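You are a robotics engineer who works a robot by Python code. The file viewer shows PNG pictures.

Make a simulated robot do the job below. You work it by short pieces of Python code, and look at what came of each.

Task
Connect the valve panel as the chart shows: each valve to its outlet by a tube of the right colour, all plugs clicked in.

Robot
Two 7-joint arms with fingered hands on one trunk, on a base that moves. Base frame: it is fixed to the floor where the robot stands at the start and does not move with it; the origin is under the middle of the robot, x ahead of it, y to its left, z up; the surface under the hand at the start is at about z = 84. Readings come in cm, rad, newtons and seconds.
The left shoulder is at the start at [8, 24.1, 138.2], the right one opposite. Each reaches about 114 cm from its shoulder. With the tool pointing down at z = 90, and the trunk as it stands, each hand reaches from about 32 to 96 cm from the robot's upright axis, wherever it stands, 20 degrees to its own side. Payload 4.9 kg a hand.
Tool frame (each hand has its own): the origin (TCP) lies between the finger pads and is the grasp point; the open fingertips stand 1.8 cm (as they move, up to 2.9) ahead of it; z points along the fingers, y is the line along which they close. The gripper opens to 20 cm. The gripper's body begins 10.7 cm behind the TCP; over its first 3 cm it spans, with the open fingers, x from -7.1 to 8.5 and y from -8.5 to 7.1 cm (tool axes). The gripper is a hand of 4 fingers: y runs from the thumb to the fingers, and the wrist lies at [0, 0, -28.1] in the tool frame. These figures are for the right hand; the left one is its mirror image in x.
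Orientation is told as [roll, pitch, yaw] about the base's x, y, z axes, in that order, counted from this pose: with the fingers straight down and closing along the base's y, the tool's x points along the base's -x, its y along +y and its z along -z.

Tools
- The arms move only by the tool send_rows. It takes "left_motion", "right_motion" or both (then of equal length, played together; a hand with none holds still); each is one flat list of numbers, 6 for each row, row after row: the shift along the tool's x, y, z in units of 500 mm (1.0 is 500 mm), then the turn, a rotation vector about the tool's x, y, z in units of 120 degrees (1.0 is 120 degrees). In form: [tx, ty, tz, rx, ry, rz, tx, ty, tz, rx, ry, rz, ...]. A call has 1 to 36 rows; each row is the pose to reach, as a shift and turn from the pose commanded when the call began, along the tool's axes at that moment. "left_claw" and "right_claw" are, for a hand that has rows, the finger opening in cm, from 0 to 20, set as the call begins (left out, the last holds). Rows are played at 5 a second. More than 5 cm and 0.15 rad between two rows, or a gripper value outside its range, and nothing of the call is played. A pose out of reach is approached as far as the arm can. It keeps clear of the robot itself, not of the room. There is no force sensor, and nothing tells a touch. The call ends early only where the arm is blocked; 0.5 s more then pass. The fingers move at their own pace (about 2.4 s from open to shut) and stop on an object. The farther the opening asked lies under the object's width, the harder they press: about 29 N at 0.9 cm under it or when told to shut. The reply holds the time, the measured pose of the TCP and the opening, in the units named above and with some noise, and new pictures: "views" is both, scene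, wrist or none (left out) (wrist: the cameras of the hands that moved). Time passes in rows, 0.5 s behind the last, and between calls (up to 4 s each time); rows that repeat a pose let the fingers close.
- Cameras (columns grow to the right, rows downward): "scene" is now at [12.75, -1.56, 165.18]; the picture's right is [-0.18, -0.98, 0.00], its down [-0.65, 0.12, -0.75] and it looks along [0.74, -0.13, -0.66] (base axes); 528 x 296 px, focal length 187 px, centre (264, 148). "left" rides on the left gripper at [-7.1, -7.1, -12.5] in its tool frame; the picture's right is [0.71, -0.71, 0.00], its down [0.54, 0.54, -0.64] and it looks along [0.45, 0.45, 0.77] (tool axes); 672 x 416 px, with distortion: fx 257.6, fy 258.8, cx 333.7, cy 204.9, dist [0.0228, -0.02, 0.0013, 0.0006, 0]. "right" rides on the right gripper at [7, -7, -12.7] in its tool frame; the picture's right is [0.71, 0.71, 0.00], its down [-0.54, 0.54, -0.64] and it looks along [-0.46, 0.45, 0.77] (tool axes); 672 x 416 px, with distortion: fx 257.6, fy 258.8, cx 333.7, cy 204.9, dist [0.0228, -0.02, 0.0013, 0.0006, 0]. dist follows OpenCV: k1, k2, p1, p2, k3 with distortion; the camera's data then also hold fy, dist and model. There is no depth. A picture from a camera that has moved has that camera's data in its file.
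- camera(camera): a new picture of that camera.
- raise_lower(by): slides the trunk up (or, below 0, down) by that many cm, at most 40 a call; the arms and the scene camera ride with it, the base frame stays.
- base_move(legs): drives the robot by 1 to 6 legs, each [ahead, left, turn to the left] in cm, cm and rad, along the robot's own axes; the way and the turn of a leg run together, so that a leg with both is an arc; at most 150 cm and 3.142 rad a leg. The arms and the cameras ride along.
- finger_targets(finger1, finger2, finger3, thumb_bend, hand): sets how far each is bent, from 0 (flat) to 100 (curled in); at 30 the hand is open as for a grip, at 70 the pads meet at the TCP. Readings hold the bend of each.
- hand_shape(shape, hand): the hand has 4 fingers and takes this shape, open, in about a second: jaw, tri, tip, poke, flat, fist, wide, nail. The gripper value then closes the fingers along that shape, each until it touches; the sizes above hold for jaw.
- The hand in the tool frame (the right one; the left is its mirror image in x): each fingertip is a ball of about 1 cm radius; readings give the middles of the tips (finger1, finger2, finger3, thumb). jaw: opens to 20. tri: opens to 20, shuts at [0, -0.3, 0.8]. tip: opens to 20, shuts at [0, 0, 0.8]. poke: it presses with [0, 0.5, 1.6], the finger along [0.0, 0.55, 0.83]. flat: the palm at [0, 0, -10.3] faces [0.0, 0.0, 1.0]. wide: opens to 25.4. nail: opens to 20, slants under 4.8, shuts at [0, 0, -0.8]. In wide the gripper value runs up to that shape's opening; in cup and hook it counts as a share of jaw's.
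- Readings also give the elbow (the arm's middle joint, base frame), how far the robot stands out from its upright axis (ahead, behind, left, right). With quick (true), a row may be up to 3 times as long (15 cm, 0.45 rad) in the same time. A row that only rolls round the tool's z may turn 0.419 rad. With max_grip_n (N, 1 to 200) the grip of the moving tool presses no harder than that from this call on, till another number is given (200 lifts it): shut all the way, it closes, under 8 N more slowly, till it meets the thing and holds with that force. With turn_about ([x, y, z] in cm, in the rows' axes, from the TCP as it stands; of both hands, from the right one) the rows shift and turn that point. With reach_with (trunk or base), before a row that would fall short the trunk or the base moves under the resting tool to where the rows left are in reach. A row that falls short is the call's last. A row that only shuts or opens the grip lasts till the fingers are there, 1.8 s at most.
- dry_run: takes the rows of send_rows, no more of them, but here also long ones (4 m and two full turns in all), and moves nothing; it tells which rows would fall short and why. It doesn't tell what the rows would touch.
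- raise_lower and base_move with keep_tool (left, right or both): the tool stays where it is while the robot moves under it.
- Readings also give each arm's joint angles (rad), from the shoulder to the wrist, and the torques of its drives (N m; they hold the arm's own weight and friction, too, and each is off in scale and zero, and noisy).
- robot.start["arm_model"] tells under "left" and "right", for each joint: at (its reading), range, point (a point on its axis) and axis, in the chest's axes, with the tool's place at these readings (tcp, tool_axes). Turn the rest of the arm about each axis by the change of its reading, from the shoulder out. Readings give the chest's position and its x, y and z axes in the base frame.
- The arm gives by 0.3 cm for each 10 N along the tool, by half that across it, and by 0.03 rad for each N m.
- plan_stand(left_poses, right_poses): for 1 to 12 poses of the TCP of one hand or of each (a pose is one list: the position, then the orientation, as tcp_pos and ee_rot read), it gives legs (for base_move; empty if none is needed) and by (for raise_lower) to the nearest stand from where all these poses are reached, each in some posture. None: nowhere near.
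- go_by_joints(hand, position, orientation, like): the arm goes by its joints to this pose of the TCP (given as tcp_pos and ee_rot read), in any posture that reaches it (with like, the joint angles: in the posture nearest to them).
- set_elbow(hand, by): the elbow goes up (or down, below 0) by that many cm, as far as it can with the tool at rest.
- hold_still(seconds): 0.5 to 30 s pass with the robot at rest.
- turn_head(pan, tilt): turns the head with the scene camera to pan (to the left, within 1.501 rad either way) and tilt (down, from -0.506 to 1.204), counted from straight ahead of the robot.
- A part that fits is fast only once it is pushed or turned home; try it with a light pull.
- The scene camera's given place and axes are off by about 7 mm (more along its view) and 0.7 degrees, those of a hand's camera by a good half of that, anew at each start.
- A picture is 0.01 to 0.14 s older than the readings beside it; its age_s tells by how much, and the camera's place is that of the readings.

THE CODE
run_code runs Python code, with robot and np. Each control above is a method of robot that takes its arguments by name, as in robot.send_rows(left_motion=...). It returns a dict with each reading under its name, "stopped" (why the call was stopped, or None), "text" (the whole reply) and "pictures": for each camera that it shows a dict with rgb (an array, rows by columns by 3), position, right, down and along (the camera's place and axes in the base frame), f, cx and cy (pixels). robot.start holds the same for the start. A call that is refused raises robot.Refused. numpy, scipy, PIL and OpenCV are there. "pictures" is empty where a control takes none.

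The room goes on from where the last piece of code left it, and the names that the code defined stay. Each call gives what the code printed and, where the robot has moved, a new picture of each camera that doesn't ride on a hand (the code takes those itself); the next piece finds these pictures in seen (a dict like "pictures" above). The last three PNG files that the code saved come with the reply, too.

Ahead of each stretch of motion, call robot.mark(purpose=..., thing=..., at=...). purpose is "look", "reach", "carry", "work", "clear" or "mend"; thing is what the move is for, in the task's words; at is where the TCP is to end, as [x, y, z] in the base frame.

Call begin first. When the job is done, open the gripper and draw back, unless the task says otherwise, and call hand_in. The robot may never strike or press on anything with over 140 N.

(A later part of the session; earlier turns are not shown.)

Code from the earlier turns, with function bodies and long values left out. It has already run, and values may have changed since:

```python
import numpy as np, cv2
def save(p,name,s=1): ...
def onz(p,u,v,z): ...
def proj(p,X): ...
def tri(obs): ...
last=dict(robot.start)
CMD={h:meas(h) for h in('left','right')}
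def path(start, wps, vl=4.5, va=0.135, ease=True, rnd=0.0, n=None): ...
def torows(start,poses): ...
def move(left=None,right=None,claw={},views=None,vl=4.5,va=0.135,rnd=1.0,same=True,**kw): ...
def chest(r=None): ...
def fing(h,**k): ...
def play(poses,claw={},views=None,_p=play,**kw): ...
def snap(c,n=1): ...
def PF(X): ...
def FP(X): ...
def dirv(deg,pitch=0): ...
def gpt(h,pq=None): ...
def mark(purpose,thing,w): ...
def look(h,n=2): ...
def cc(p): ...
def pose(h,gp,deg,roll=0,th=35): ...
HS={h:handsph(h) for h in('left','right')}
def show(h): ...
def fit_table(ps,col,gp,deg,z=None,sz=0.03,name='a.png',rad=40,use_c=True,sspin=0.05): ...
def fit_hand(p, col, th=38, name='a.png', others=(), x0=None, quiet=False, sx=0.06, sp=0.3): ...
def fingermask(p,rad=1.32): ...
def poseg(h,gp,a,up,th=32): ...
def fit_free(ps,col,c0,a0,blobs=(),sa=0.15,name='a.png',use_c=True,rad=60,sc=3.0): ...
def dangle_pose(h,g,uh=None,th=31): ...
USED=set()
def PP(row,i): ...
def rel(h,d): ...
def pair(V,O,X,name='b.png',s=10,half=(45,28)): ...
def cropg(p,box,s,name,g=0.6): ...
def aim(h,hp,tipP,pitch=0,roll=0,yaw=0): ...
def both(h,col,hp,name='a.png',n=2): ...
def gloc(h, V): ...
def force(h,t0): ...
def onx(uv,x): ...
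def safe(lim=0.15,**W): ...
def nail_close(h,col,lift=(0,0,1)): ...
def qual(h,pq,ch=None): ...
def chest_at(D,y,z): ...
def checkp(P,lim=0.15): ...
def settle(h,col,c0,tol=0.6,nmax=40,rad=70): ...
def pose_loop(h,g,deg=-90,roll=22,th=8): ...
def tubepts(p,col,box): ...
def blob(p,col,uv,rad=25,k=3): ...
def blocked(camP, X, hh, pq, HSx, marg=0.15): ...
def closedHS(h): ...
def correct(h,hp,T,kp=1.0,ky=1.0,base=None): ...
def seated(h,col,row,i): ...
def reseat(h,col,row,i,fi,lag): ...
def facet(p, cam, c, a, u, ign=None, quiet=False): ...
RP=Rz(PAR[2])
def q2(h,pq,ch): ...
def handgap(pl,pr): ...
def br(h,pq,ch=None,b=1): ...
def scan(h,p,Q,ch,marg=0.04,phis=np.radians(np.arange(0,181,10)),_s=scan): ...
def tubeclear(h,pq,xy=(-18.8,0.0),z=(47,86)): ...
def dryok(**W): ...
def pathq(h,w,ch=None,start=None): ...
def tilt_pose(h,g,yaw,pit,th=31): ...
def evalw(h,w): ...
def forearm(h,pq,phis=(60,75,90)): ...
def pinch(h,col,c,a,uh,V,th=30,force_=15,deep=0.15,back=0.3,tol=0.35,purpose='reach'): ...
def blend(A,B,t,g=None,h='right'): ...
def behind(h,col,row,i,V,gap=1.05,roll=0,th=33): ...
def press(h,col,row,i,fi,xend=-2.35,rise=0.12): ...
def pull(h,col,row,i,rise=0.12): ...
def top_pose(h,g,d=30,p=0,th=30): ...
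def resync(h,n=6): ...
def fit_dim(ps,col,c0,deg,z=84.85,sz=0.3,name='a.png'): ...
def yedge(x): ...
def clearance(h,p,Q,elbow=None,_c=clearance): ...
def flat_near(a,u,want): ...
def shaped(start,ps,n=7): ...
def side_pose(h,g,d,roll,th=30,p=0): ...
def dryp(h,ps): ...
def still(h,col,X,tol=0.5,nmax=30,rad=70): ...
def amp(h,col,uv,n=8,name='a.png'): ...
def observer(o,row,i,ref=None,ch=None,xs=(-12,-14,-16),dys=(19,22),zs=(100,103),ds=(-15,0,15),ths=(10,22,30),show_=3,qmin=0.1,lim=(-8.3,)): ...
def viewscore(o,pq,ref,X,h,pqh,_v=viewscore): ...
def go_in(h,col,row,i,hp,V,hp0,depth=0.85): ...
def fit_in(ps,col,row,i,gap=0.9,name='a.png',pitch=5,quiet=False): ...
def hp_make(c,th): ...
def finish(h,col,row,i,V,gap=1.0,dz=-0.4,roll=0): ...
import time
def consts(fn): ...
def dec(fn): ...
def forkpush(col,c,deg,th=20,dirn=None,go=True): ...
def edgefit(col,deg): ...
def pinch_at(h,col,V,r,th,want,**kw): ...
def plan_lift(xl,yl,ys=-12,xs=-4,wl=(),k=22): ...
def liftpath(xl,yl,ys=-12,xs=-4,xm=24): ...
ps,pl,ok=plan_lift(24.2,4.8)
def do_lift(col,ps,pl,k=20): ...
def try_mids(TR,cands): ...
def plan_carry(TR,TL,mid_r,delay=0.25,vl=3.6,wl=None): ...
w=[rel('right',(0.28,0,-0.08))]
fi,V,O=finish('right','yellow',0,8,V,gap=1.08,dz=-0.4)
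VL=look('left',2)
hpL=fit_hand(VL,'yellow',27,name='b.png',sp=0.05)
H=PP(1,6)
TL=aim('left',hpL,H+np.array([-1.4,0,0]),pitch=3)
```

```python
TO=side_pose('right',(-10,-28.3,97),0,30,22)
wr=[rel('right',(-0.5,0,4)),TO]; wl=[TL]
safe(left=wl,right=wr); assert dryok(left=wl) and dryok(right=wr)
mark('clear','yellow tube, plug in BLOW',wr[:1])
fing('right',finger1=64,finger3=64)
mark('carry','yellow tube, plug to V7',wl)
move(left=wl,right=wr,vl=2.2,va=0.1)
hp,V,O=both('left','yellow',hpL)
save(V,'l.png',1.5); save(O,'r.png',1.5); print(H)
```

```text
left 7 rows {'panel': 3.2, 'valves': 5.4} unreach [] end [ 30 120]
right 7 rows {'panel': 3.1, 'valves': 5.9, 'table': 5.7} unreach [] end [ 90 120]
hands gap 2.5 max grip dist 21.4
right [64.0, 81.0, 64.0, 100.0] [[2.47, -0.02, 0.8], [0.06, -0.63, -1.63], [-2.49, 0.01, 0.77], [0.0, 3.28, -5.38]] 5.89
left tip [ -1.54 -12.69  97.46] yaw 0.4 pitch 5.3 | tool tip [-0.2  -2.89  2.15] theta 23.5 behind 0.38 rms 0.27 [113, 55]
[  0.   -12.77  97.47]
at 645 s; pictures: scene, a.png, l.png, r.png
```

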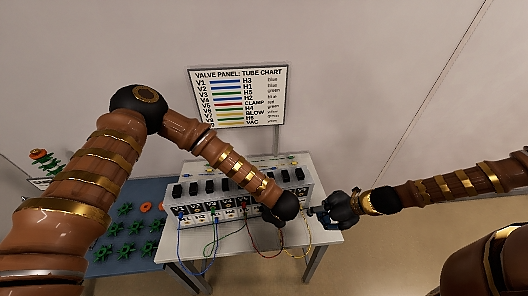

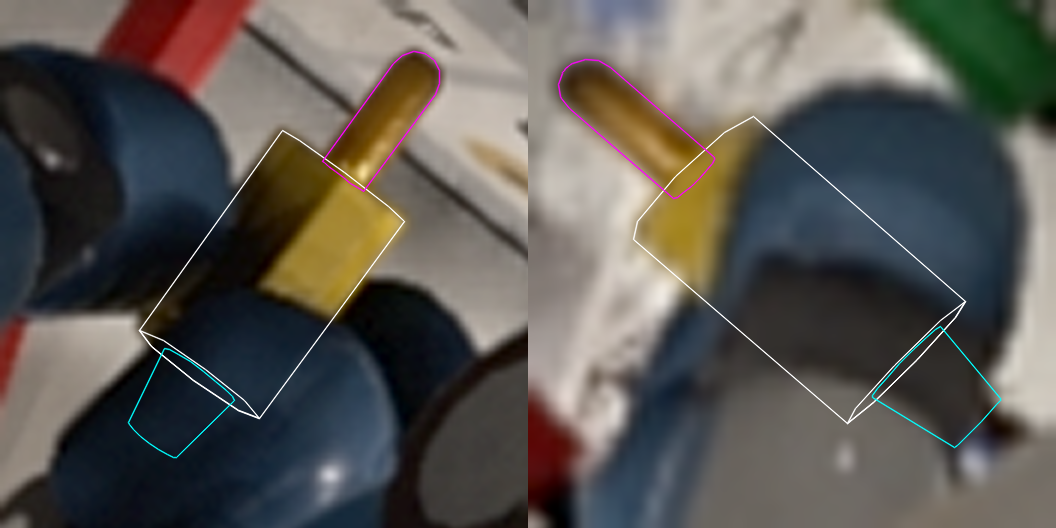

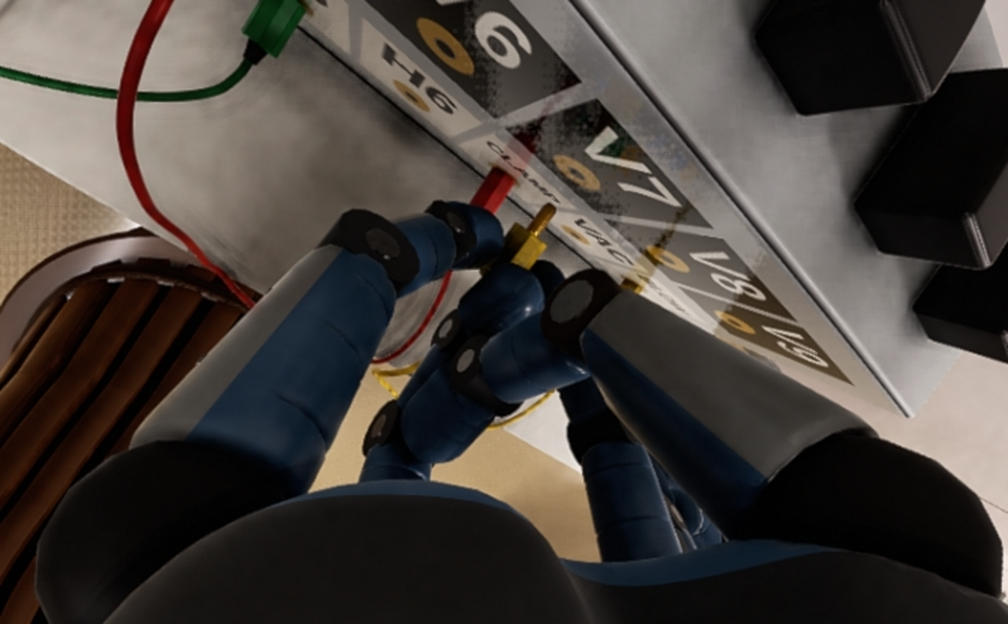

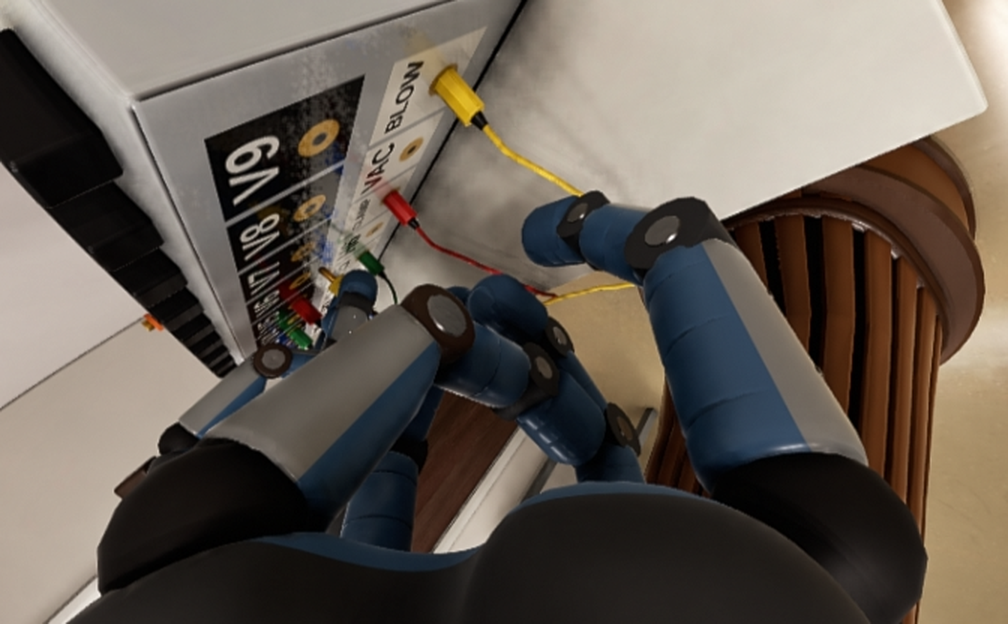

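```python
fi,V,O=go_in('left','yellow',1,6,hp,V,hpL,depth=0.85)
```

```text
left tip [ -1.57 -12.64  97.6 ] yaw -0.7 pitch 3.4 | tool tip [-0.25 -2.92  2.01] theta 25.4 behind 0.35 rms 0.24 [114]
left 1 rows {'panel': 0.8, 'valves': 3.0} unreach [] end [ 30 120]
hands gap 5.6 max grip dist 17.6
gap 1.05 yaw 0.0 pitch 0.6 rear [ -3.55 -12.77  97.43] grip pt [ -2.56 -12.77  97.45] rms 0.25 [29, 4] shift [-0.05 -0.08 -0.07]
[[-1.48, 0.35, 0.98], [-0.04, -0.36, -1.47], [1.46, 0.08, 1.13], [0.05, 3.41, -5.35]] [ -2.33 -12.73  97.6 ] [ -2.17 -12.91  97.48]
at 647 s; pictures: scene, a.png, b.png
```

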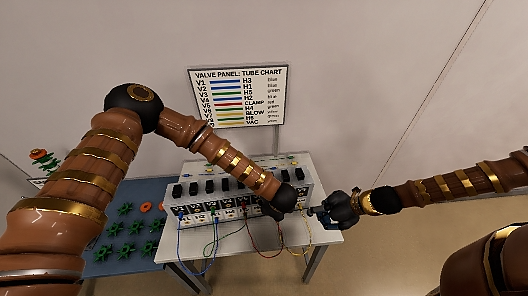

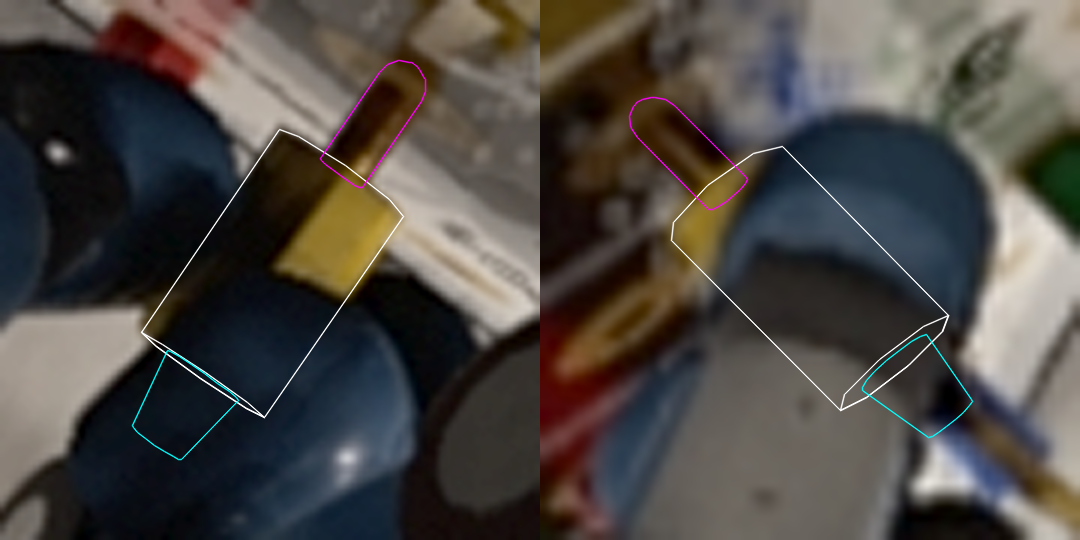

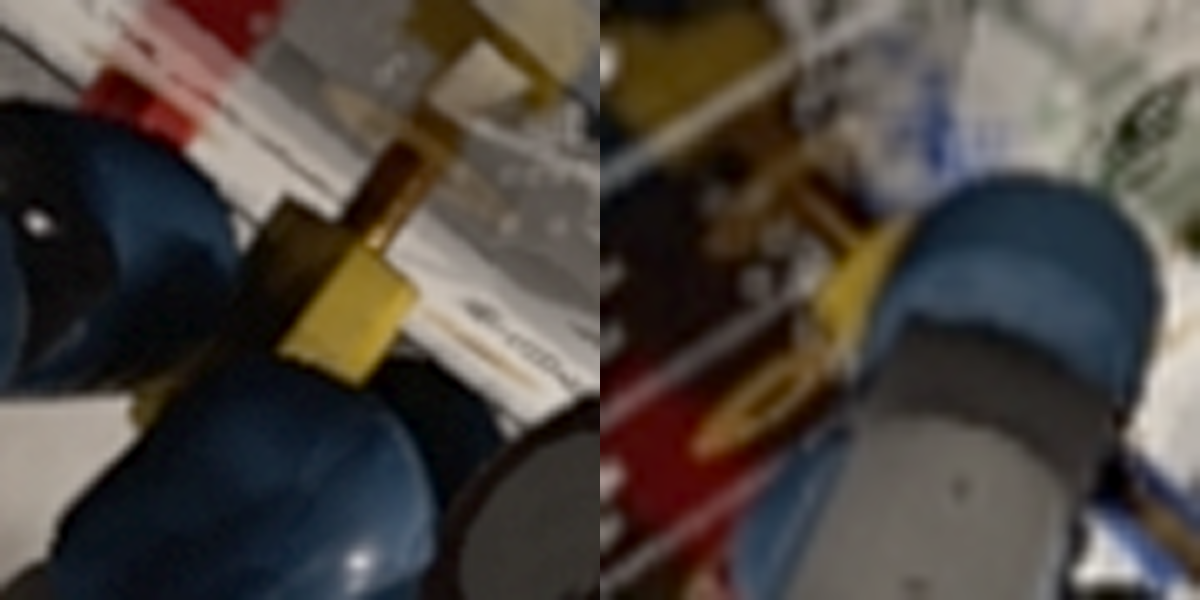

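```python
fi,V,O=finish('left','yellow',1,6,V,gap=1.05,dz=-0.4)
print(USED)
```

```text
left 1 rows {'panel': 3.3, 'valves': 5.6} unreach [] end [ 30 120]
hands gap 4.1 max grip dist 16.8
left [64.0, 81.0, 63.0, 100.0] [[-2.35, 0.04, 0.87], [-0.03, -0.5, -1.53], [2.42, 0.0, 0.94], [-0.01, 3.31, -5.33]] 5.95
gap 1.02 yaw -1.4 pitch 6.0 rear [ -3.5  -12.67  97.11] grip pt [ -4.43 -12.69  97.18] rms 0.20 [82, 34] shift [-0.01 -0.02 -0.02]
left [70.0, 81.0, 70.0, 100.0] [[-0.87, 0.03, 0.84], [0.0, -0.53, -1.55], [0.96, 0.01, 0.78], [-0.01, 3.31, -5.33]] 5.48
left off by [-0.65  0.68  0.15] [ 0.01  0.01 -0.01]
force [19.7 -3.3 -5.8] [-1.01, 0.13, 0.7] [0.93, 0.02, 0.7]
gap 0.03 yaw 1.4 pitch 3.9 rear [ -2.52 -12.83  97.36] grip pt [ -3.3  -12.86  97.68] rms 0.34 [64, 37] shift [ 0.01 -0.   -0.01]
gap -0.02 yaw 0.2 pitch 0.7 rear [ -2.48 -12.78  97.5 ] grip pt [ -3.91 -12.84  97.4 ] rms 0.29 [63, 36] shift [ 0.02 -0.01 -0.01]
tips [-0.94, -0.62, 0.7] [0.88, -0.74, 0.6]
{(1, 2), (0, 4), (1, 4), (0, 6), (0, 2), (1, 0), (1, 6), (0, 8)}
at 655 s; pictures: scene, c.png, a.png, b.png
```

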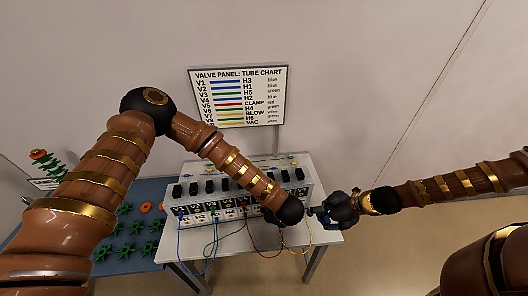

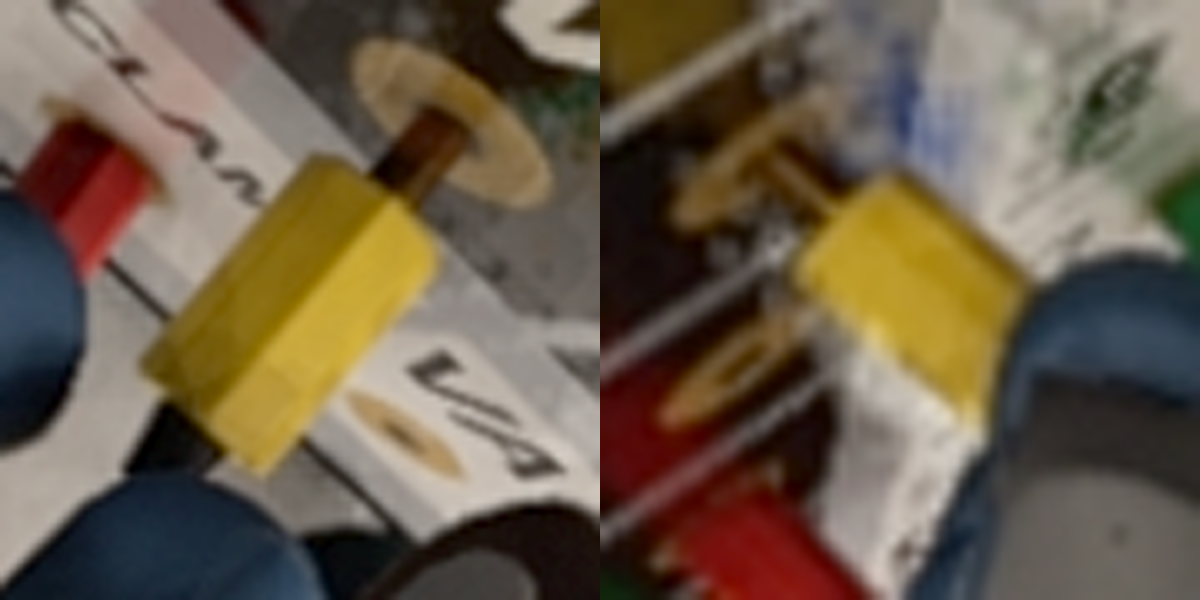

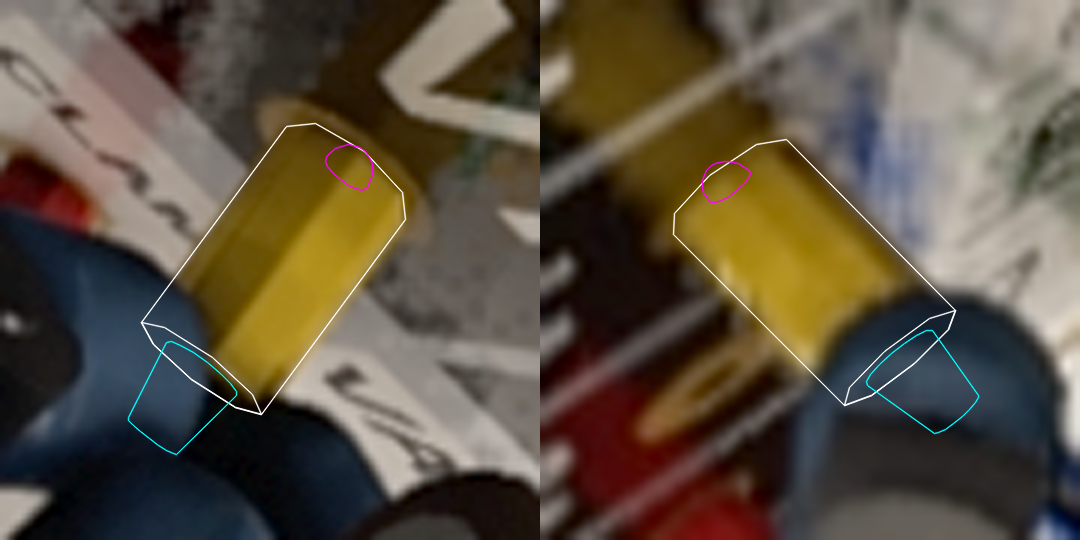

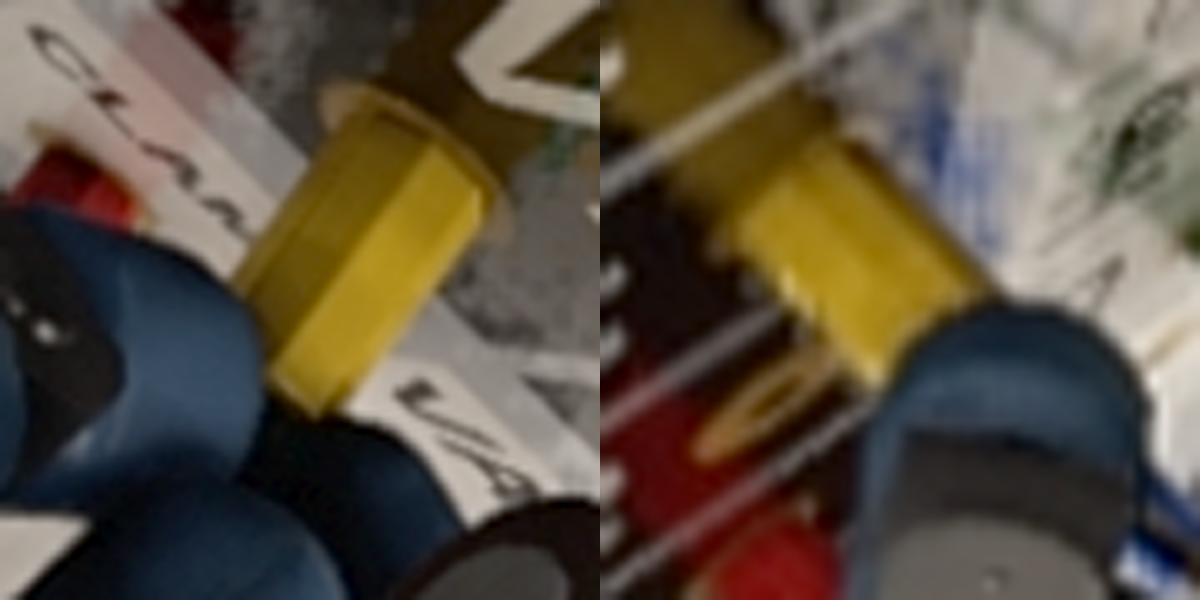

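```python
def plugclear(h,p,Q,used=None,skip=()):
    used=USED if used is None else used
    C=np.array([PF(x) for x in p+HS[h][:,:3]@Q.T]); r=HS[h][:,3]
    out={}
    for (row,i) in used:
        if (row,i) in skip: continue
        H=PP(row,i)
        pts=[(H+[-x,0,0],0.75) for x in (0.3,1.0,1.8,2.3)]+[(H+[-3.2,0,0],0.35)]
        d=min((np.linalg.norm(C-P,axis=1)-r-rr).min() for P,rr in pts)
        tp=[H+[-4.2,0,-0.15],H+[-5.2,0,-0.6],H+[-6.2,0,-1.3],H+[-7,0,-2.2]]
        d2=min((np.linalg.norm(C-P,axis=1)-r-0.2).min() for P in tp)
        if min(d,d2)<2.5: out[(row,i)]=(round(float(d),1),round(float(d2),1))
    return out
print(len(HS['right']))
for h in('right','left'):
    for (row,i) in ((0,7),(1,8)):
        for x,th in((-2.2,26),(-3,33)):
            pq=pose(h,PP(row,i)+np.array([x,0,0.2]),0,0,th)
            print(h,row,i,th,plugclear(h,*pq),round(q2(h,pq,chest()),2), round(q2(h,pose(h,PP(row,i)+np.array([-4.6,0,0]),0,0,th),chest()),2))
for th in (20,10):
  for g,d in (((30.6,-29.9,85.2),-93),((28,-43.6,85.2),-97)):
    print(th,g,{k:round(float(v),1) for k,v in clearance('right',*pose('right',g,d,0,th)).items() if v<6})
print({k:round(float(v),1) for k,v in clearance('right',*pose('right',(28,-45.2,84),-97,0,16)).items() if v<6})
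```

```text
41
right 0 7 26 {(0, 6): (0.9, 1.8), (1, 6): (1.2, -0.8), (0, 8): (0.9, 1.8)} 0.29 0.24
right 0 7 33 {(0, 6): (1.2, 1.4), (1, 6): (2.8, -0.9), (0, 8): (1.2, 1.4)} 0.24 0.21
right 1 8 26 {} 0.16 0.11
right 1 8 33 {} 0.09 0.06
left 0 7 26 {(0, 6): (0.9, 1.8), (1, 6): (1.2, -0.8), (0, 8): (0.9, 1.8)} 0.55 0.54
left 0 7 33 {(0, 6): (1.2, 1.4), (1, 6): (2.8, -0.9), (0, 8): (1.2, 1.4)} 0.52 0.51
left 1 8 26 {} 0.58 0.56
left 1 8 33 {} 0.5 0.48
20 (30.6, -29.9, 85.2) {'table': 0.1, 'wall': 0.9, 'chart': 1.0, 'posts': 0.3}
20 (28, -43.6, 85.2) {'table': 0.1, 'wall': 2.5}
10 (30.6, -29.9, 85.2) {'table': 0.1, 'wall': 0.9, 'chart': 0.9, 'posts': 1.6}
10 (28, -43.6, 85.2) {'table': 0.1, 'wall': 2.6}
{'table': 0.2, 'wall': 2.4}
at 655 s; pictures: none, as the robot has not moved
```

```python
for d in (-93,-103,-113):
  for ro in (-5,0,5):
    pq=side_pose('right',(30.6,-29.9,85.2),d,ro,10)
    print(d,ro,{k:round(float(v),1) for k,v in clearance('right',*pq).items() if v<6},round(q2('right',pq,chest()),2))
dec(side_pose)
pq=side_pose('right',(29,-28.5,90),-100,5,10); print({k:round(float(v),1) for k,v in clearance('right',*pq).items() if v<6})
```

```text
-93 -5 {'table': -0.2, 'wall': 0.3, 'chart': -1.6, 'posts': -0.2} 0
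-93 0 {'table': 0.1, 'wall': 0.9, 'chart': 0.9, 'posts': 1.6} 0.54
-93 5 {'table': -0.2, 'wall': 1.4, 'chart': 3.4, 'posts': 2.5} 0.7
-103 -5 {'table': -0.2, 'wall': -0.0, 'chart': -2.4, 'posts': -0.3} 0
-103 0 {'table': 0.1, 'wall': 0.8, 'chart': 0.0, 'posts': 1.1} 0.43
-103 5 {'table': -0.2, 'wall': 1.3, 'chart': 2.5, 'posts': 2.1} 0.69
-113 -5 {'table': -0.2, 'wall': -0.7, 'chart': -3.2, 'posts': -0.2} 0
-113 0 {'table': 0.1, 'wall': 0.9, 'chart': -0.8, 'posts': 0.6} 0
-113 5 {'table': -0.2, 'wall': 1.4, 'chart': 1.5, 'posts': 2.0} 0.6
side_pose : h 'right' bool(==) if_false 1 jump_forward -1 =>s; dirv + NULL s, d * p call2 =>a; Rz + NULL np .radians + NULL|self s, d * call1 call1 s unary_negative ey * @ =>side; np .radians + NULL|self roll call1 =>r; poseg + NULL h, g a np .cos + NULL|self r call1 np .array + NULL|self blist0 (0, 0, 1.0) list_extend call1 * np .sin + NULL|self r call1 side * + th call5 return_value
{'table': 4.6, 'wall': 3.0, 'chart': 4.4, 'posts': 2.8}
at 655 s; pictures: none, as the robot has not moved
```

```python
wr=[side_pose('right',(-5,-38,101),-20,28,18),side_pose('right',(12,-41.5,100),-65,10,14),side_pose('right',(26,-34,93),-90,5,12),side_pose('right',(30,-28.3,89.5),-92,4,12)]
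wl=[rel('left',(-1,0,4.5)),dangle_pose('left',(-9.5,-9.3,113.5))]
safe(0.8,left=wl,right=wr); assert dryok(left=wl) and dryok(right=wr)
mark('clear','yellow tube, plug in V7',wl[:1])
fing('left',finger1=62.5,finger3=62.5)
mark('reach','yellow tube, its plug',wr)
move(left=wl,right=wr,rnd=2.0,vl=4.0)
resync('right')
V=look('right'); save(V,'r.png',1.5)
c,deg=fit_table([V],'yellow',(30.5,-32.5,84.72),-93,z=84.72)
```

```text
left 18 rows {'panel': 3.2, 'valves': 5.4} unreach [] end [ 30 120]
right 18 rows {'panel': 2.0, 'valves': 4.5, 'table': 4.2, 'wall': 2.0, 'chart': 3.7, 'posts': 2.0} unreach [] end [ 30 120]
hands gap 5.2 max grip dist 50.0
left [62.0, 81.0, 62.0, 100.0] [[-2.88, -0.07, 0.81], [0.0, -0.53, -1.55], [2.93, 0.01, 0.79], [-0.01, 3.31, -5.33]] 6.02
left off by [0.24 0.28 0.14] [-0.  0.  0.]
resync right [ 0.03 -0.05 -0.01] [-0.  -0.1  0.1]
yellow [ 30.47 -32.7   84.72] yaw -93.8 pitch/spin [ -0.3 -10.4] rms px 0.38 n 141
at 661 s; pictures: scene, r.png, a.png
```

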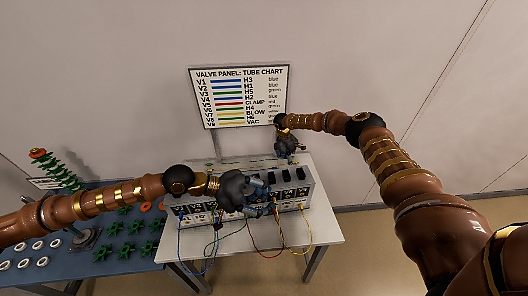

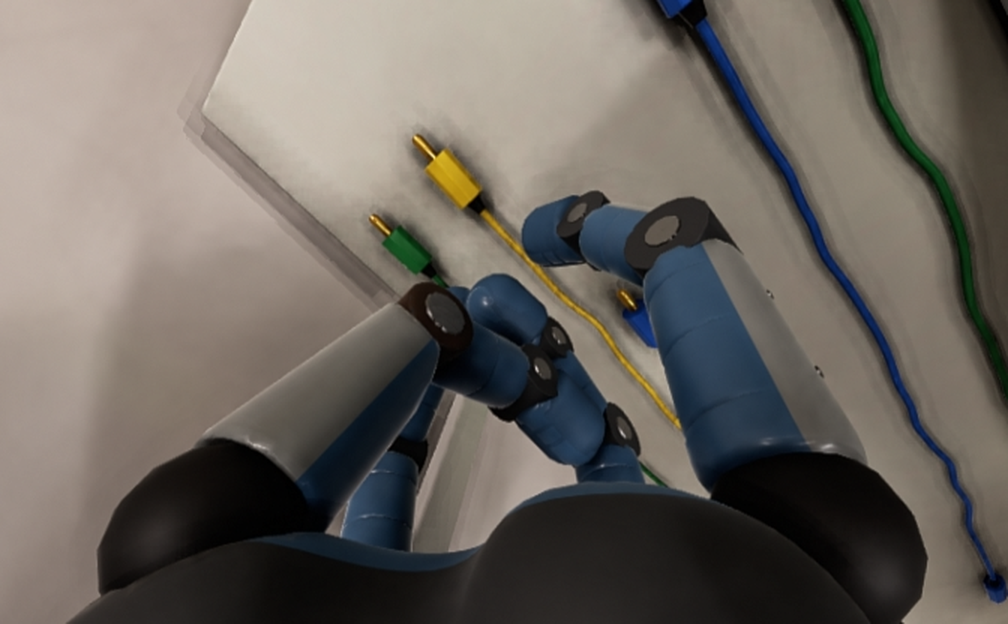

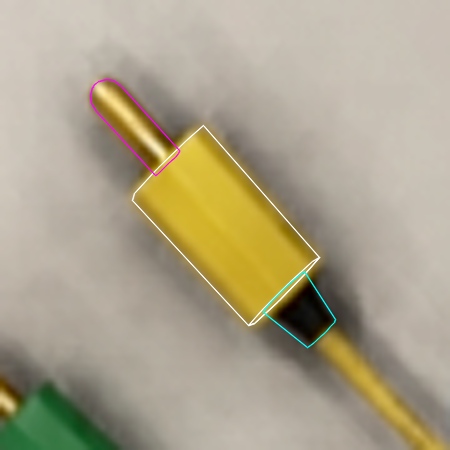

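```python
def forkpush(col,c,deg,th0=20,roll0=0,dirn=None,go=True,z=85.2,back=2.6,lim=0.6):
    h='right'
    a=dirv(deg); g0=np.array(c)-a*back; g0[2]=z
    if dirn is None: dirn=deg
    b=dirv(dirn)
    t=(yedge(g0[0])+0.15-g0[1])/b[1]
    for _ in range(3): t=(yedge((g0+b*t)[0])+0.15-g0[1])/b[1]
    g1=g0+b*t; g1[2]=85.2
    w1=[side_pose(h,g0+[0,0,1.6],deg,roll0,th0),side_pose(h,g0,deg,roll0,th0)]
    w2=[side_pose(h,g1,(deg+dirn)/2,0,20)]
    print('fork',g0,'->',g1)
    safe(lim,right=w1+w2); assert dryok(right=w1+w2)
    if not go: return g1
    mark('reach',col+' tube, its plug',w1)
    fing(h,finger1=69.2,finger3=69.2)
    move(right=w1,vl=1.6,rnd=0.6)
    mark('work',col+' tube, slide its plug to the table edge',w2)
    move(right=w2,vl=1.2)
    return g1
g1=forkpush('yellow',c,deg,th0=12,roll0=3,dirn=-102,z=85.25)
V=look('right'); save(V,'r.png',1.5); show('right')
```

```text
fork [ 30.64 -30.1   85.25] -> [ 27.76 -43.65  85.2 ]
right 6 rows {'table': 0.0, 'wall': 1.4, 'chart': 2.2, 'posts': 1.8} unreach [] end [ 30 120]
hands gap 30.1 max grip dist 58.1
right [69.0, 81.0, 69.0, 100.0] [[1.31, 0.01, 0.83], [0.03, -0.53, -1.57], [-1.29, 0.05, 0.77], [0.0, 3.28, -5.38]] 5.64
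right grip [ 27.85 -43.84  85.37] q [ 0.44  1.4  -2.13  0.72  1.55 -1.22 -1.03] elbow [ -8.2  -39.59 131.6 ] tips [[1.27, 0.0, 0.81], [0.03, -0.53, -1.57], [-1.19, -0.02, 0.82], [0.0, 3.28, -5.38]]
at 666 s; pictures: scene, r.png
```

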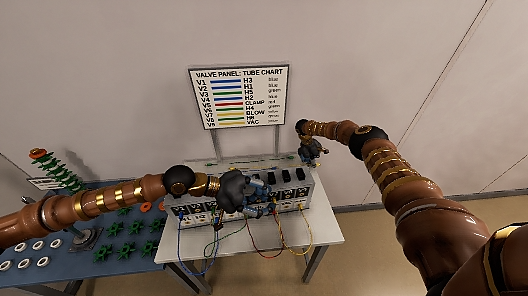

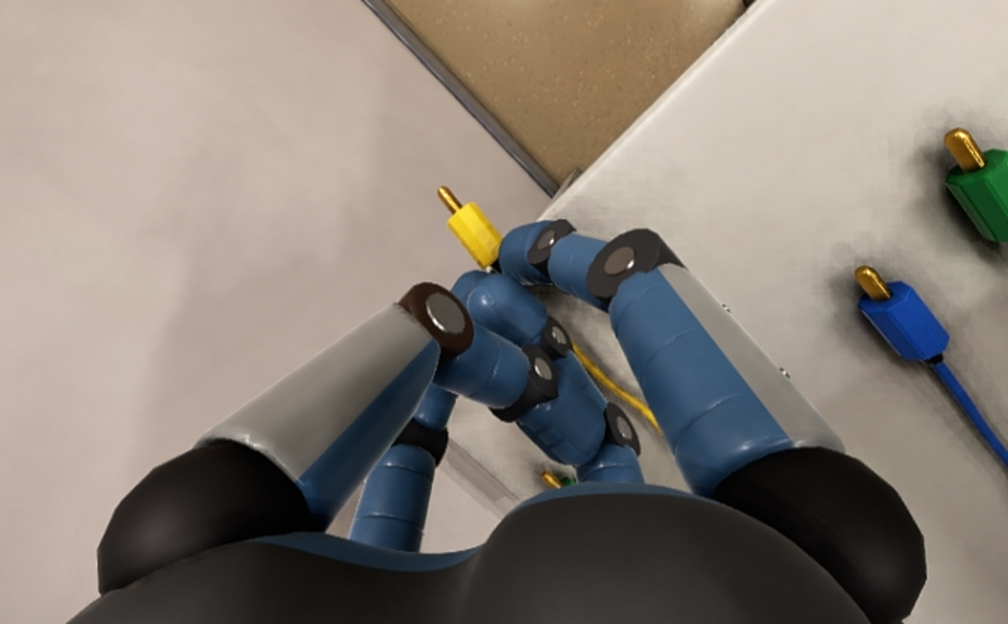

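```python
mark('reach','yellow tube, its plug',[CMD['right']])
fing('right',finger1=63,finger3=63)
V,r=edgefit('yellow',-97)
c,a,u=r
print(facet(V,cc(V),FP(c),RP@a,RP@u,fingermask(V)))
S=snap('scene',3)
uv=proj(S,FP((32.5,4.7,84.7)))[0]
cropg(S,(int(uv[0])-40,int(uv[1])-20,int(uv[0])+80,int(uv[1])+20),9,'c.png',1.0)
b=blob(S,'yellow',uv,10,1); print(uv,b, PF(onz(S,b[0],b[1],84.7)) if b is not None else None)
```

```text
right [63.0, 81.0, 63.0, 100.0] [[2.67, -0.01, 0.78], [0.03, -0.53, -1.57], [-2.69, 0.01, 0.84], [0.0, 3.28, -5.38]] 5.96
yellow [ 27.32 -45.64  84.35] a [-0.13 -0.98 -0.17] u [-0.6  -0.06  0.8 ] rms 0.1 n 148 sd [0.02 0.04 0.11] [0.2 1.3 3.2]
facet: turn 4.0 contrast 32.7 rows 15
(array([-0.48,  0.45,  0.76]), np.float64(32.673659996958726))
[231.18 170.14] [233.07 169.21] [33.05  3.55 84.7 ]
at 667 s; pictures: scene, a.png, c.png
```

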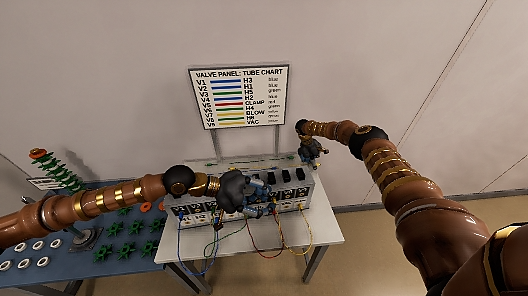

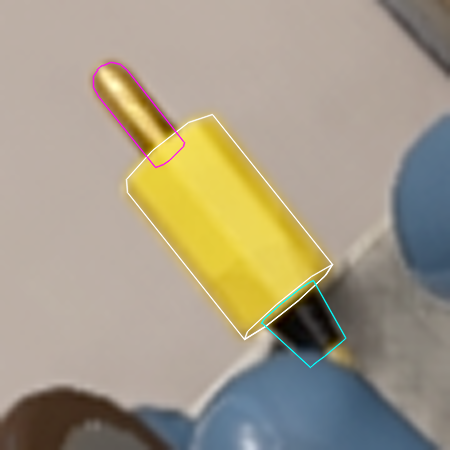

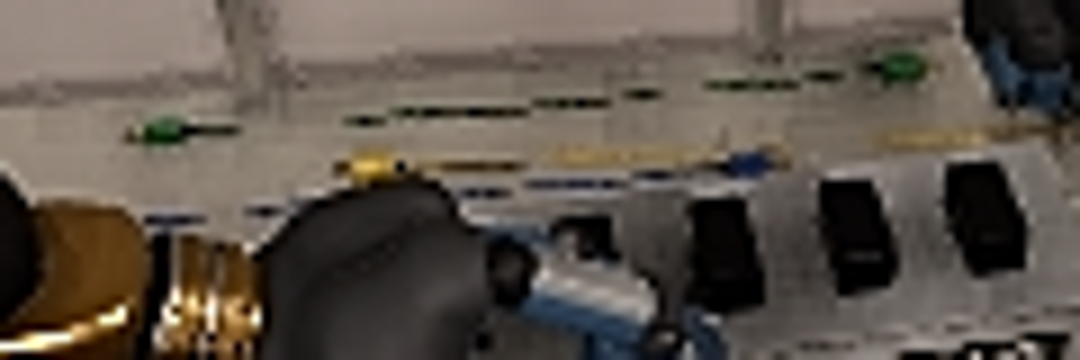

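```python
hpR=pinch_at('right','yellow',V,r,29,[0,0,1],deep=0.3,pre=1.2)
def liftpath(xl,yl,ys=-12,xs=-4,xm=24,xM=28.5):
    g=gpt('right',CMD['right'])
    x1=min(max(g[0]+1,xm),xM)
    w=[side_pose('right',g+np.array([0.4*(x1-g[0]),0.5,7]),-90,10,24),
       side_pose('right',(x1,g[1]+6,106),-78,50,30),
       side_pose('right',(min(max(0.5*(g[0]+xl)+2,xm),xM),min(yl-33,-22),122),-58,82),
       side_pose('right',(min(max(xl+2,xm),xM),yl-17,131),-42,90),
       side_pose('right',(min(max(xl+2,xm),xM),yl-11,137),-32,90)]
    p1=path(CMD['right'],w,2.6,0.1,rnd=1.5,ease=False)
    w2=[side_pose('right',(min(max(xl,xm-2),26),0.5*(yl-11+ys),161.5),-5,90),side_pose('right',(10,ys,162.5),15,90),side_pose('right',(xs,ys,161),30,90)]
    p2=path(w[-1],w2,3.6,0.12,rnd=1.0,ease=False)
    return shaped(CMD['right'],p1+p2)
ps=liftpath(33,3.6,ys=-12,xs=-4)
print(checkp({'right':ps},0.8),dryp('right',ps))
print([round(np.linalg.norm(gpt('right',pq)-np.array([33,3.6,84.7])),1).item() for pq in ps[:32]])
```

```text
facet: turn 4.0 contrast 32.7 rows 15
uh [ 0.07 -0.18  0.98]
right 2 rows {'table': 0.4, 'wall': 2.3} unreach [1] end [  none ]
hands gap 38.3 max grip dist 59.5
Traceback (most recent call last):
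  File "code239", line 1, in <module>
    hpR=pinch_at('right','yellow',V,r,29,[0,0,1],deep=0.3,pre=1.2)
  File "code208", line 7, in pinch_at
    return pinch(h,col,c,a,uh,V,th=th,**kw)
  File "code115", line 8, in safe
    assert ok,'not safe'
           ^^
AssertionError: not safe
at 667 s; pictures: none, as the robot has not moved
```

```python
c,a,u=r
for ux in (0.07,0.04,0.02,0.0,-0.02):
    uh=np.array([ux,-0.18,0.98]); uh-=a*(uh@a); uh/=np.linalg.norm(uh)
    pq=poseg('right',c-a*0.3-uh*0.3,a,uh,29)
    t=robot.dry_run(right_motion=torows(CMD['right'],[pq]))['text']
    print(ux,round(q2('right',pq,chest()),2),t[:110])
```

```text
0.07 0 every row is in reach
right fingertips at the last pose, as now bent (base frame): [[62.4, -28.0, 84.4], [64.4
0.04 0.41 every row is in reach
right fingertips at the last pose, as now bent (base frame): [[62.5, -28.0, 84.4], [64.4
0.02 0.49 every row is in reach
right fingertips at the last pose, as now bent (base frame): [[62.5, -28.0, 84.3], [64.4
0.0 0.55 every row is in reach
right fingertips at the last pose, as now bent (base frame): [[62.5, -28.0, 84.3], [64.3
-0.02 0.6 every row is in reach
right fingertips at the last pose, as now bent (base frame): [[62.5, -28.0, 84.2], [64.3
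at 667 s; pictures: scene
```

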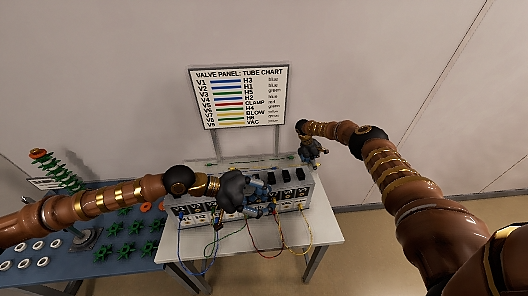

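```python
hpR=pinch('right','yellow',c,a,np.array([0.025,-0.18,0.98]),V,th=29,deep=0.3,pre=1.2)
def liftpath(xl,yl,ys=-12,xs=-4,xm=24,xM=28.5):
    g=gpt('right',CMD['right'])
    x1=min(max(g[0]+1,xm),xM)
    w=[side_pose('right',g+np.array([0.4*(x1-g[0]),0.5,7]),-90,10,24),
       side_pose('right',(x1,g[1]+6,106),-78,50,30),
       side_pose('right',(min(max(0.5*(g[0]+xl)+2,xm),xM),min(yl-33,-22),122),-58,82),
       side_pose('right',(min(max(xl+2,xm),xM),yl-17,131),-42,90),
       side_pose('right',(min(max(xl+2,xm),xM),yl-11,137),-32,90)]
    p1=path(CMD['right'],w,2.6,0.1,rnd=1.5,ease=False)
    w2=[side_pose('right',(min(max(xl,xm-2),26),0.5*(yl-11+ys),161.5),-5,90),side_pose('right',(10,ys,162.5),15,90),side_pose('right',(xs,ys,161),30,90)]
    p2=path(w[-1],w2,3.6,0.12,rnd=1.0,ease=False)
    return shaped(CMD['right'],p1+p2)
ps=liftpath(33,3.6,ys=-12,xs=-4)
print(checkp({'right':ps},0.8),dryp('right',ps))
print([round(np.linalg.norm(gpt('right',pq)-np.array([33,3.6,84.7])),1).item() for pq in ps[:32]])
```

```text
right 1 rows {'table': 0.4, 'wall': 2.8} unreach [] end [ 30 120]
hands gap 38.4 max grip dist 59.5
right c [ 0.01 -0.43  0.6 ] tip [-0.02 -2.79  1.92] theta 29.4 yaw 0.6 spin -8 pinch behind/above 0.23 -0.46 rms 0.2 n 128 sd [0.06 0.05 0.13] [0.6 1.4]
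offset x,along,up 0.01 -0.02 0.09
right [67.0, 81.0, 67.0, 100.0] [[1.6, -0.04, 0.97], [-0.07, -0.51, -1.53], [-1.64, 0.04, 0.91], [0.02, 3.35, -5.22]] 5.78
spacing 3.11 [[1.59, 0.01, 1.14], [-0.07, -0.51, -1.53], [-1.52, 0.09, 1.07], [0.01, 3.29, -5.42]]
right c [ 0.08 -0.36  1.05] tip [ 0.18 -2.59  2.57] theta 34.3 yaw -2.1 spin 2 pinch behind/above 0.31 -0.28 rms 0.25 n 103 sd [0.06 0.04 0.12] [0.8 1.3]
facet: turn 3.3 contrast 4.8 rows 4
right 50 rows {'panel': 5.9, 'table': 0.4, 'wall': 2.8} unreach []
hands gap 15.1 max grip dist 59.2
True True
[49.2, 49.1, 49.0, 48.9, 48.7, 48.5, 48.3, 48.1, 48.0, 47.9, 47.8, 47.7, 47.7, 47.7, 47.8, 47.9, 48.1, 48.4, 48.6, 48.7, 48.8, 48.9, 48.9, 48.9, 49.0, 49.2, 49.7, 50.4, 51.6, 53.3, 55.4, 57.9]
at 671 s; pictures: scene, a.png, b.png
```

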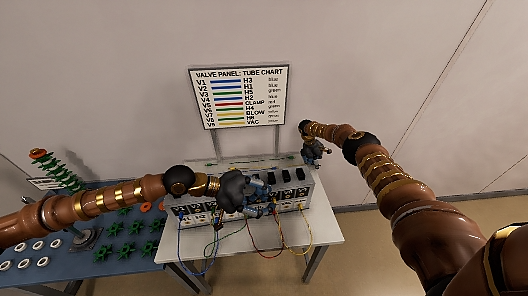

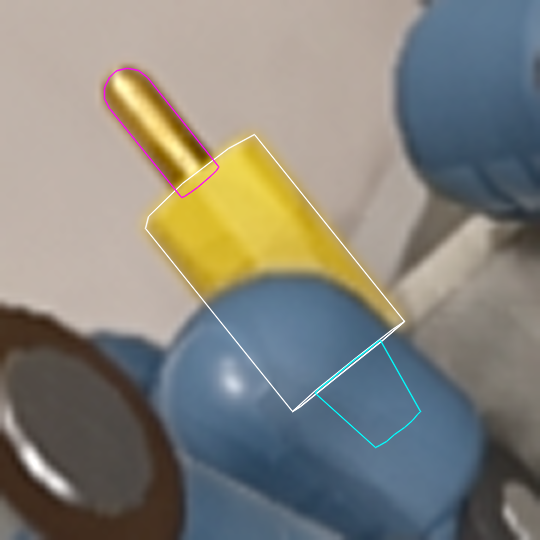

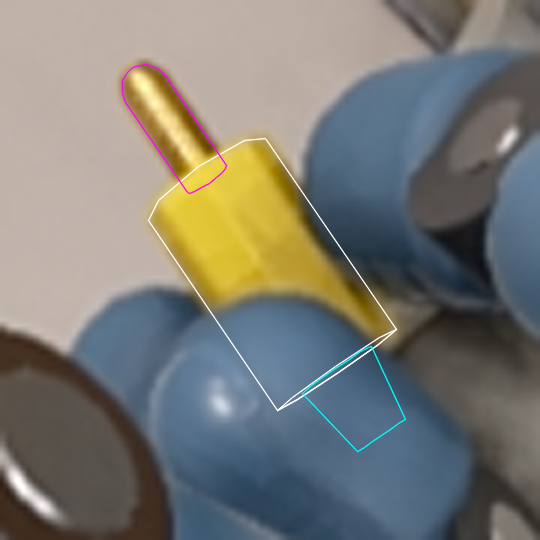

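```python
ps=liftpath(33,3.6,ys=-13,xs=-3.6)
assert checkp({'right':ps},0.8) and dryp('right',ps)
mark('carry','yellow tube',ps)
k=20
play({'right':ps[:k]}); play({'right':ps[k:]})
def watch(col,uv=(326,168),n=8,rad=60):
    hist=[]
    for k in range(n):
        Vk=look('left',1); b=blob(Vk,col,uv,rad,5); hist.append(b if b is not None else [np.nan]*2); time.sleep(0.25)
    print(np.round(hist,1).tolist()); return Vk
Va=watch('yellow'); save(Va,'l.png',1.5)
VR=look('right',2); hpR=fit_hand(VR,'yellow',25,name='b.png',sp=0.05)
```

```text
right 50 rows {'panel': 5.9, 'table': 0.4, 'wall': 2.8} unreach []
hands gap 15.1 max grip dist 59.2
[[nan, nan], [nan, nan], [nan, nan], [nan, nan], [287.8, 167.7], [294.9, 169.7], [299.6, 170.9], [306.2, 169.1]]
right c [-0.11 -0.29  1.19] tip [-0.53 -2.83  2.02] theta 18.0 yaw 9.1 spin 45 pinch behind/above 0.4 -0.02 rms 0.28 n 109 sd [0.07 0.04 0.13] [0.9 1.7]
at 689 s; pictures: scene, l.png, b.png
```

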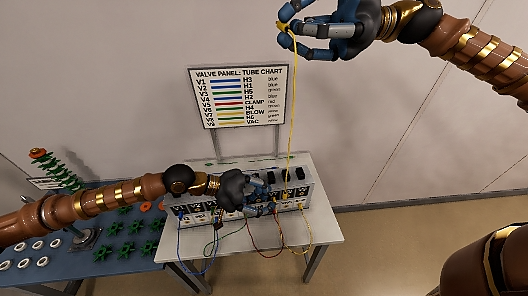

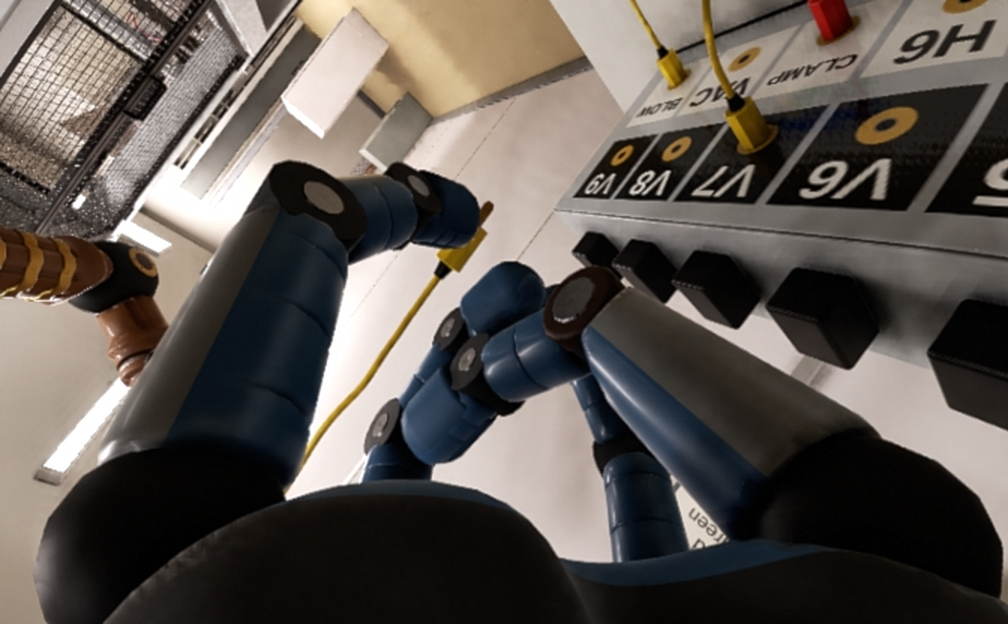

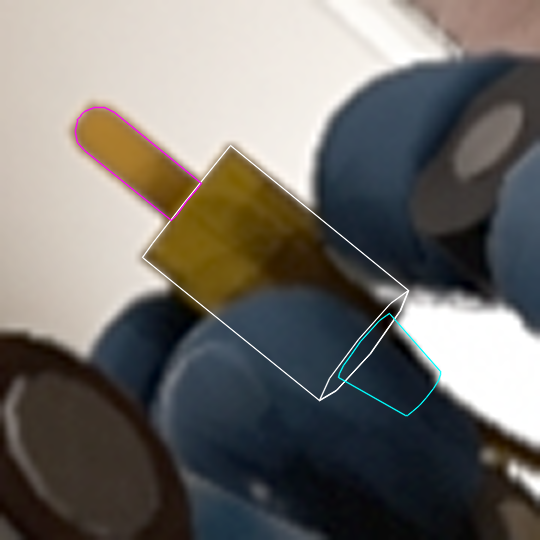

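```python
def watchS(col,X,n=8):
    out=[]
    for k in range(n):
        S=snap('scene',1); uv=proj(S,FP(X))[0]; b=blob(S,col,uv,7,3)
        out.append(b if b is not None else [np.nan]*2)
    print(np.round(out,1).tolist()); return S
Va=watch('yellow',n=6)
S=snap('scene',1); uv=proj(S,FP((-9.6,-14.6,113.3)))[0]; print(uv)
cropg(S,(int(uv[0])-40,int(uv[1])-30,int(uv[0])+40,int(uv[1])+30),8,'c.png',1.0)
save(Va,'l.png',1.5)
```

```text
[[311.5, 167.7], [311.7, 167.3], [311.5, 167.7], [311.7, 167.3], [311.2, 168.2], [311.5, 167.7]]
[283.29 197.04]
at 689 s; pictures: c.png, l.png
```

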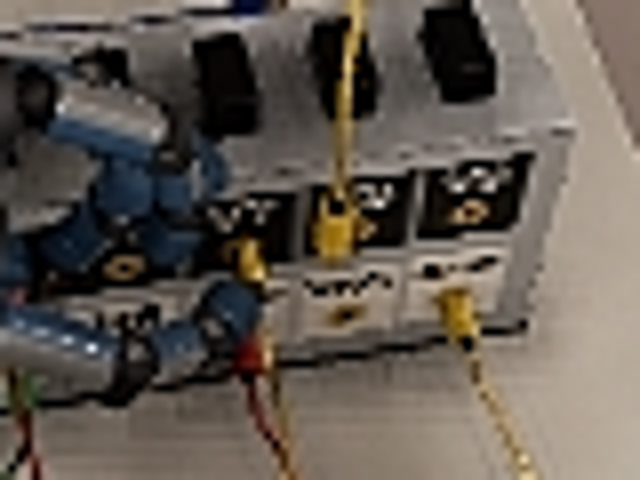

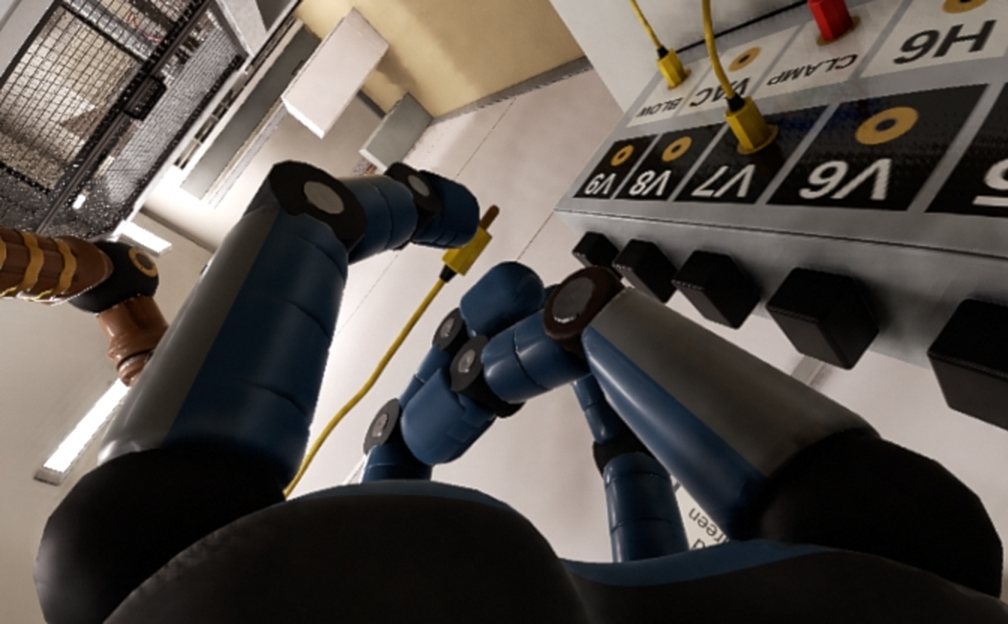

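```python
print(USED)
Va=look('left',2); S=snap('scene',2)
show('left'); show('right')
b=blob(Va,'yellow',(312,167),25,5)
bs=blob(S,'yellow',(284.8,196.0),5,3); print(b,bs)
Xt=tri([(cc(Va),b[0],b[1]),(S,bs[0],bs[1])]); Xp=PF(Xt[0]); print(Xp,Xt[1])
r=fit_free([Va],'yellow',Xp,(0,0,-1),sa=0.2,sc=0.3,use_c=False)
```

```text
{(1, 2), (0, 4), (1, 4), (0, 6), (0, 2), (1, 0), (1, 6), (0, 8)}
left grip [ -9.56  -9.15 113.57] q [ 0.92  1.31 -1.77  2.32  1.48 -0.59 -0.28] elbow [-20.27  55.84 128.68] tips [[-2.88, -0.07, 0.81], [-0.03, -0.6, -1.59], [2.93, 0.01, 0.79], [-0.01, 3.31, -5.33]]
right grip [ -3.44 -12.96 160.9 ] q [ 1.31  1.64 -1.14  2.03 -0.06  0.84  0.47] elbow [-33.9  -66.06 146.23] tips [[1.56, 0.03, 1.12], [-0.07, -0.51, -1.53], [-1.63, 0.15, 1.08], [-0.03, 3.36, -5.32]]
[311.52 167.68] [284.79 196.69]
[ -9.54 -15.06 113.55] [array([-0.8, -1.8]), array([-0.2, -0.4])]
yellow [ -9.64 -14.74 113.52] a [-0.03  0.06 -1.  ] u [-0.16  0.98  0.06] rms 0.15 n 74 sd [0.14 0.27 0.04] [0.7 4.6 8.5]
at 689 s; pictures: a.png
```

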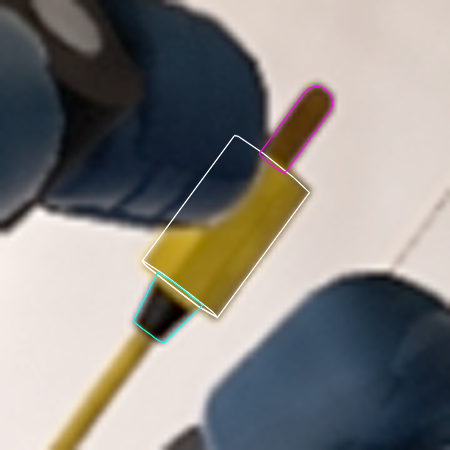

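```python
c0=np.array([-9.6,-14.7,113.45])
w=[dangle_pose('left',c0+np.array([0,3.0,0.3]),th=28)]
safe(left=w)
mark('reach','yellow tube, its plug',w)
move(left=w,vl=1.4)
Vk=watch('yellow',n=7)
save(Vk,'l.png',1.5)
```

```text
left 1 rows {} unreach [] end [ 30 110]
hands gap 31.0 max grip dist 47.3
[[331.0, 163.5], [332.5, 163.4], [333.0, 163.7], [333.9, 163.7], [334.8, 163.5], [335.1, 163.7], [335.1, 164.0]]
at 694 s; pictures: scene, l.png
```

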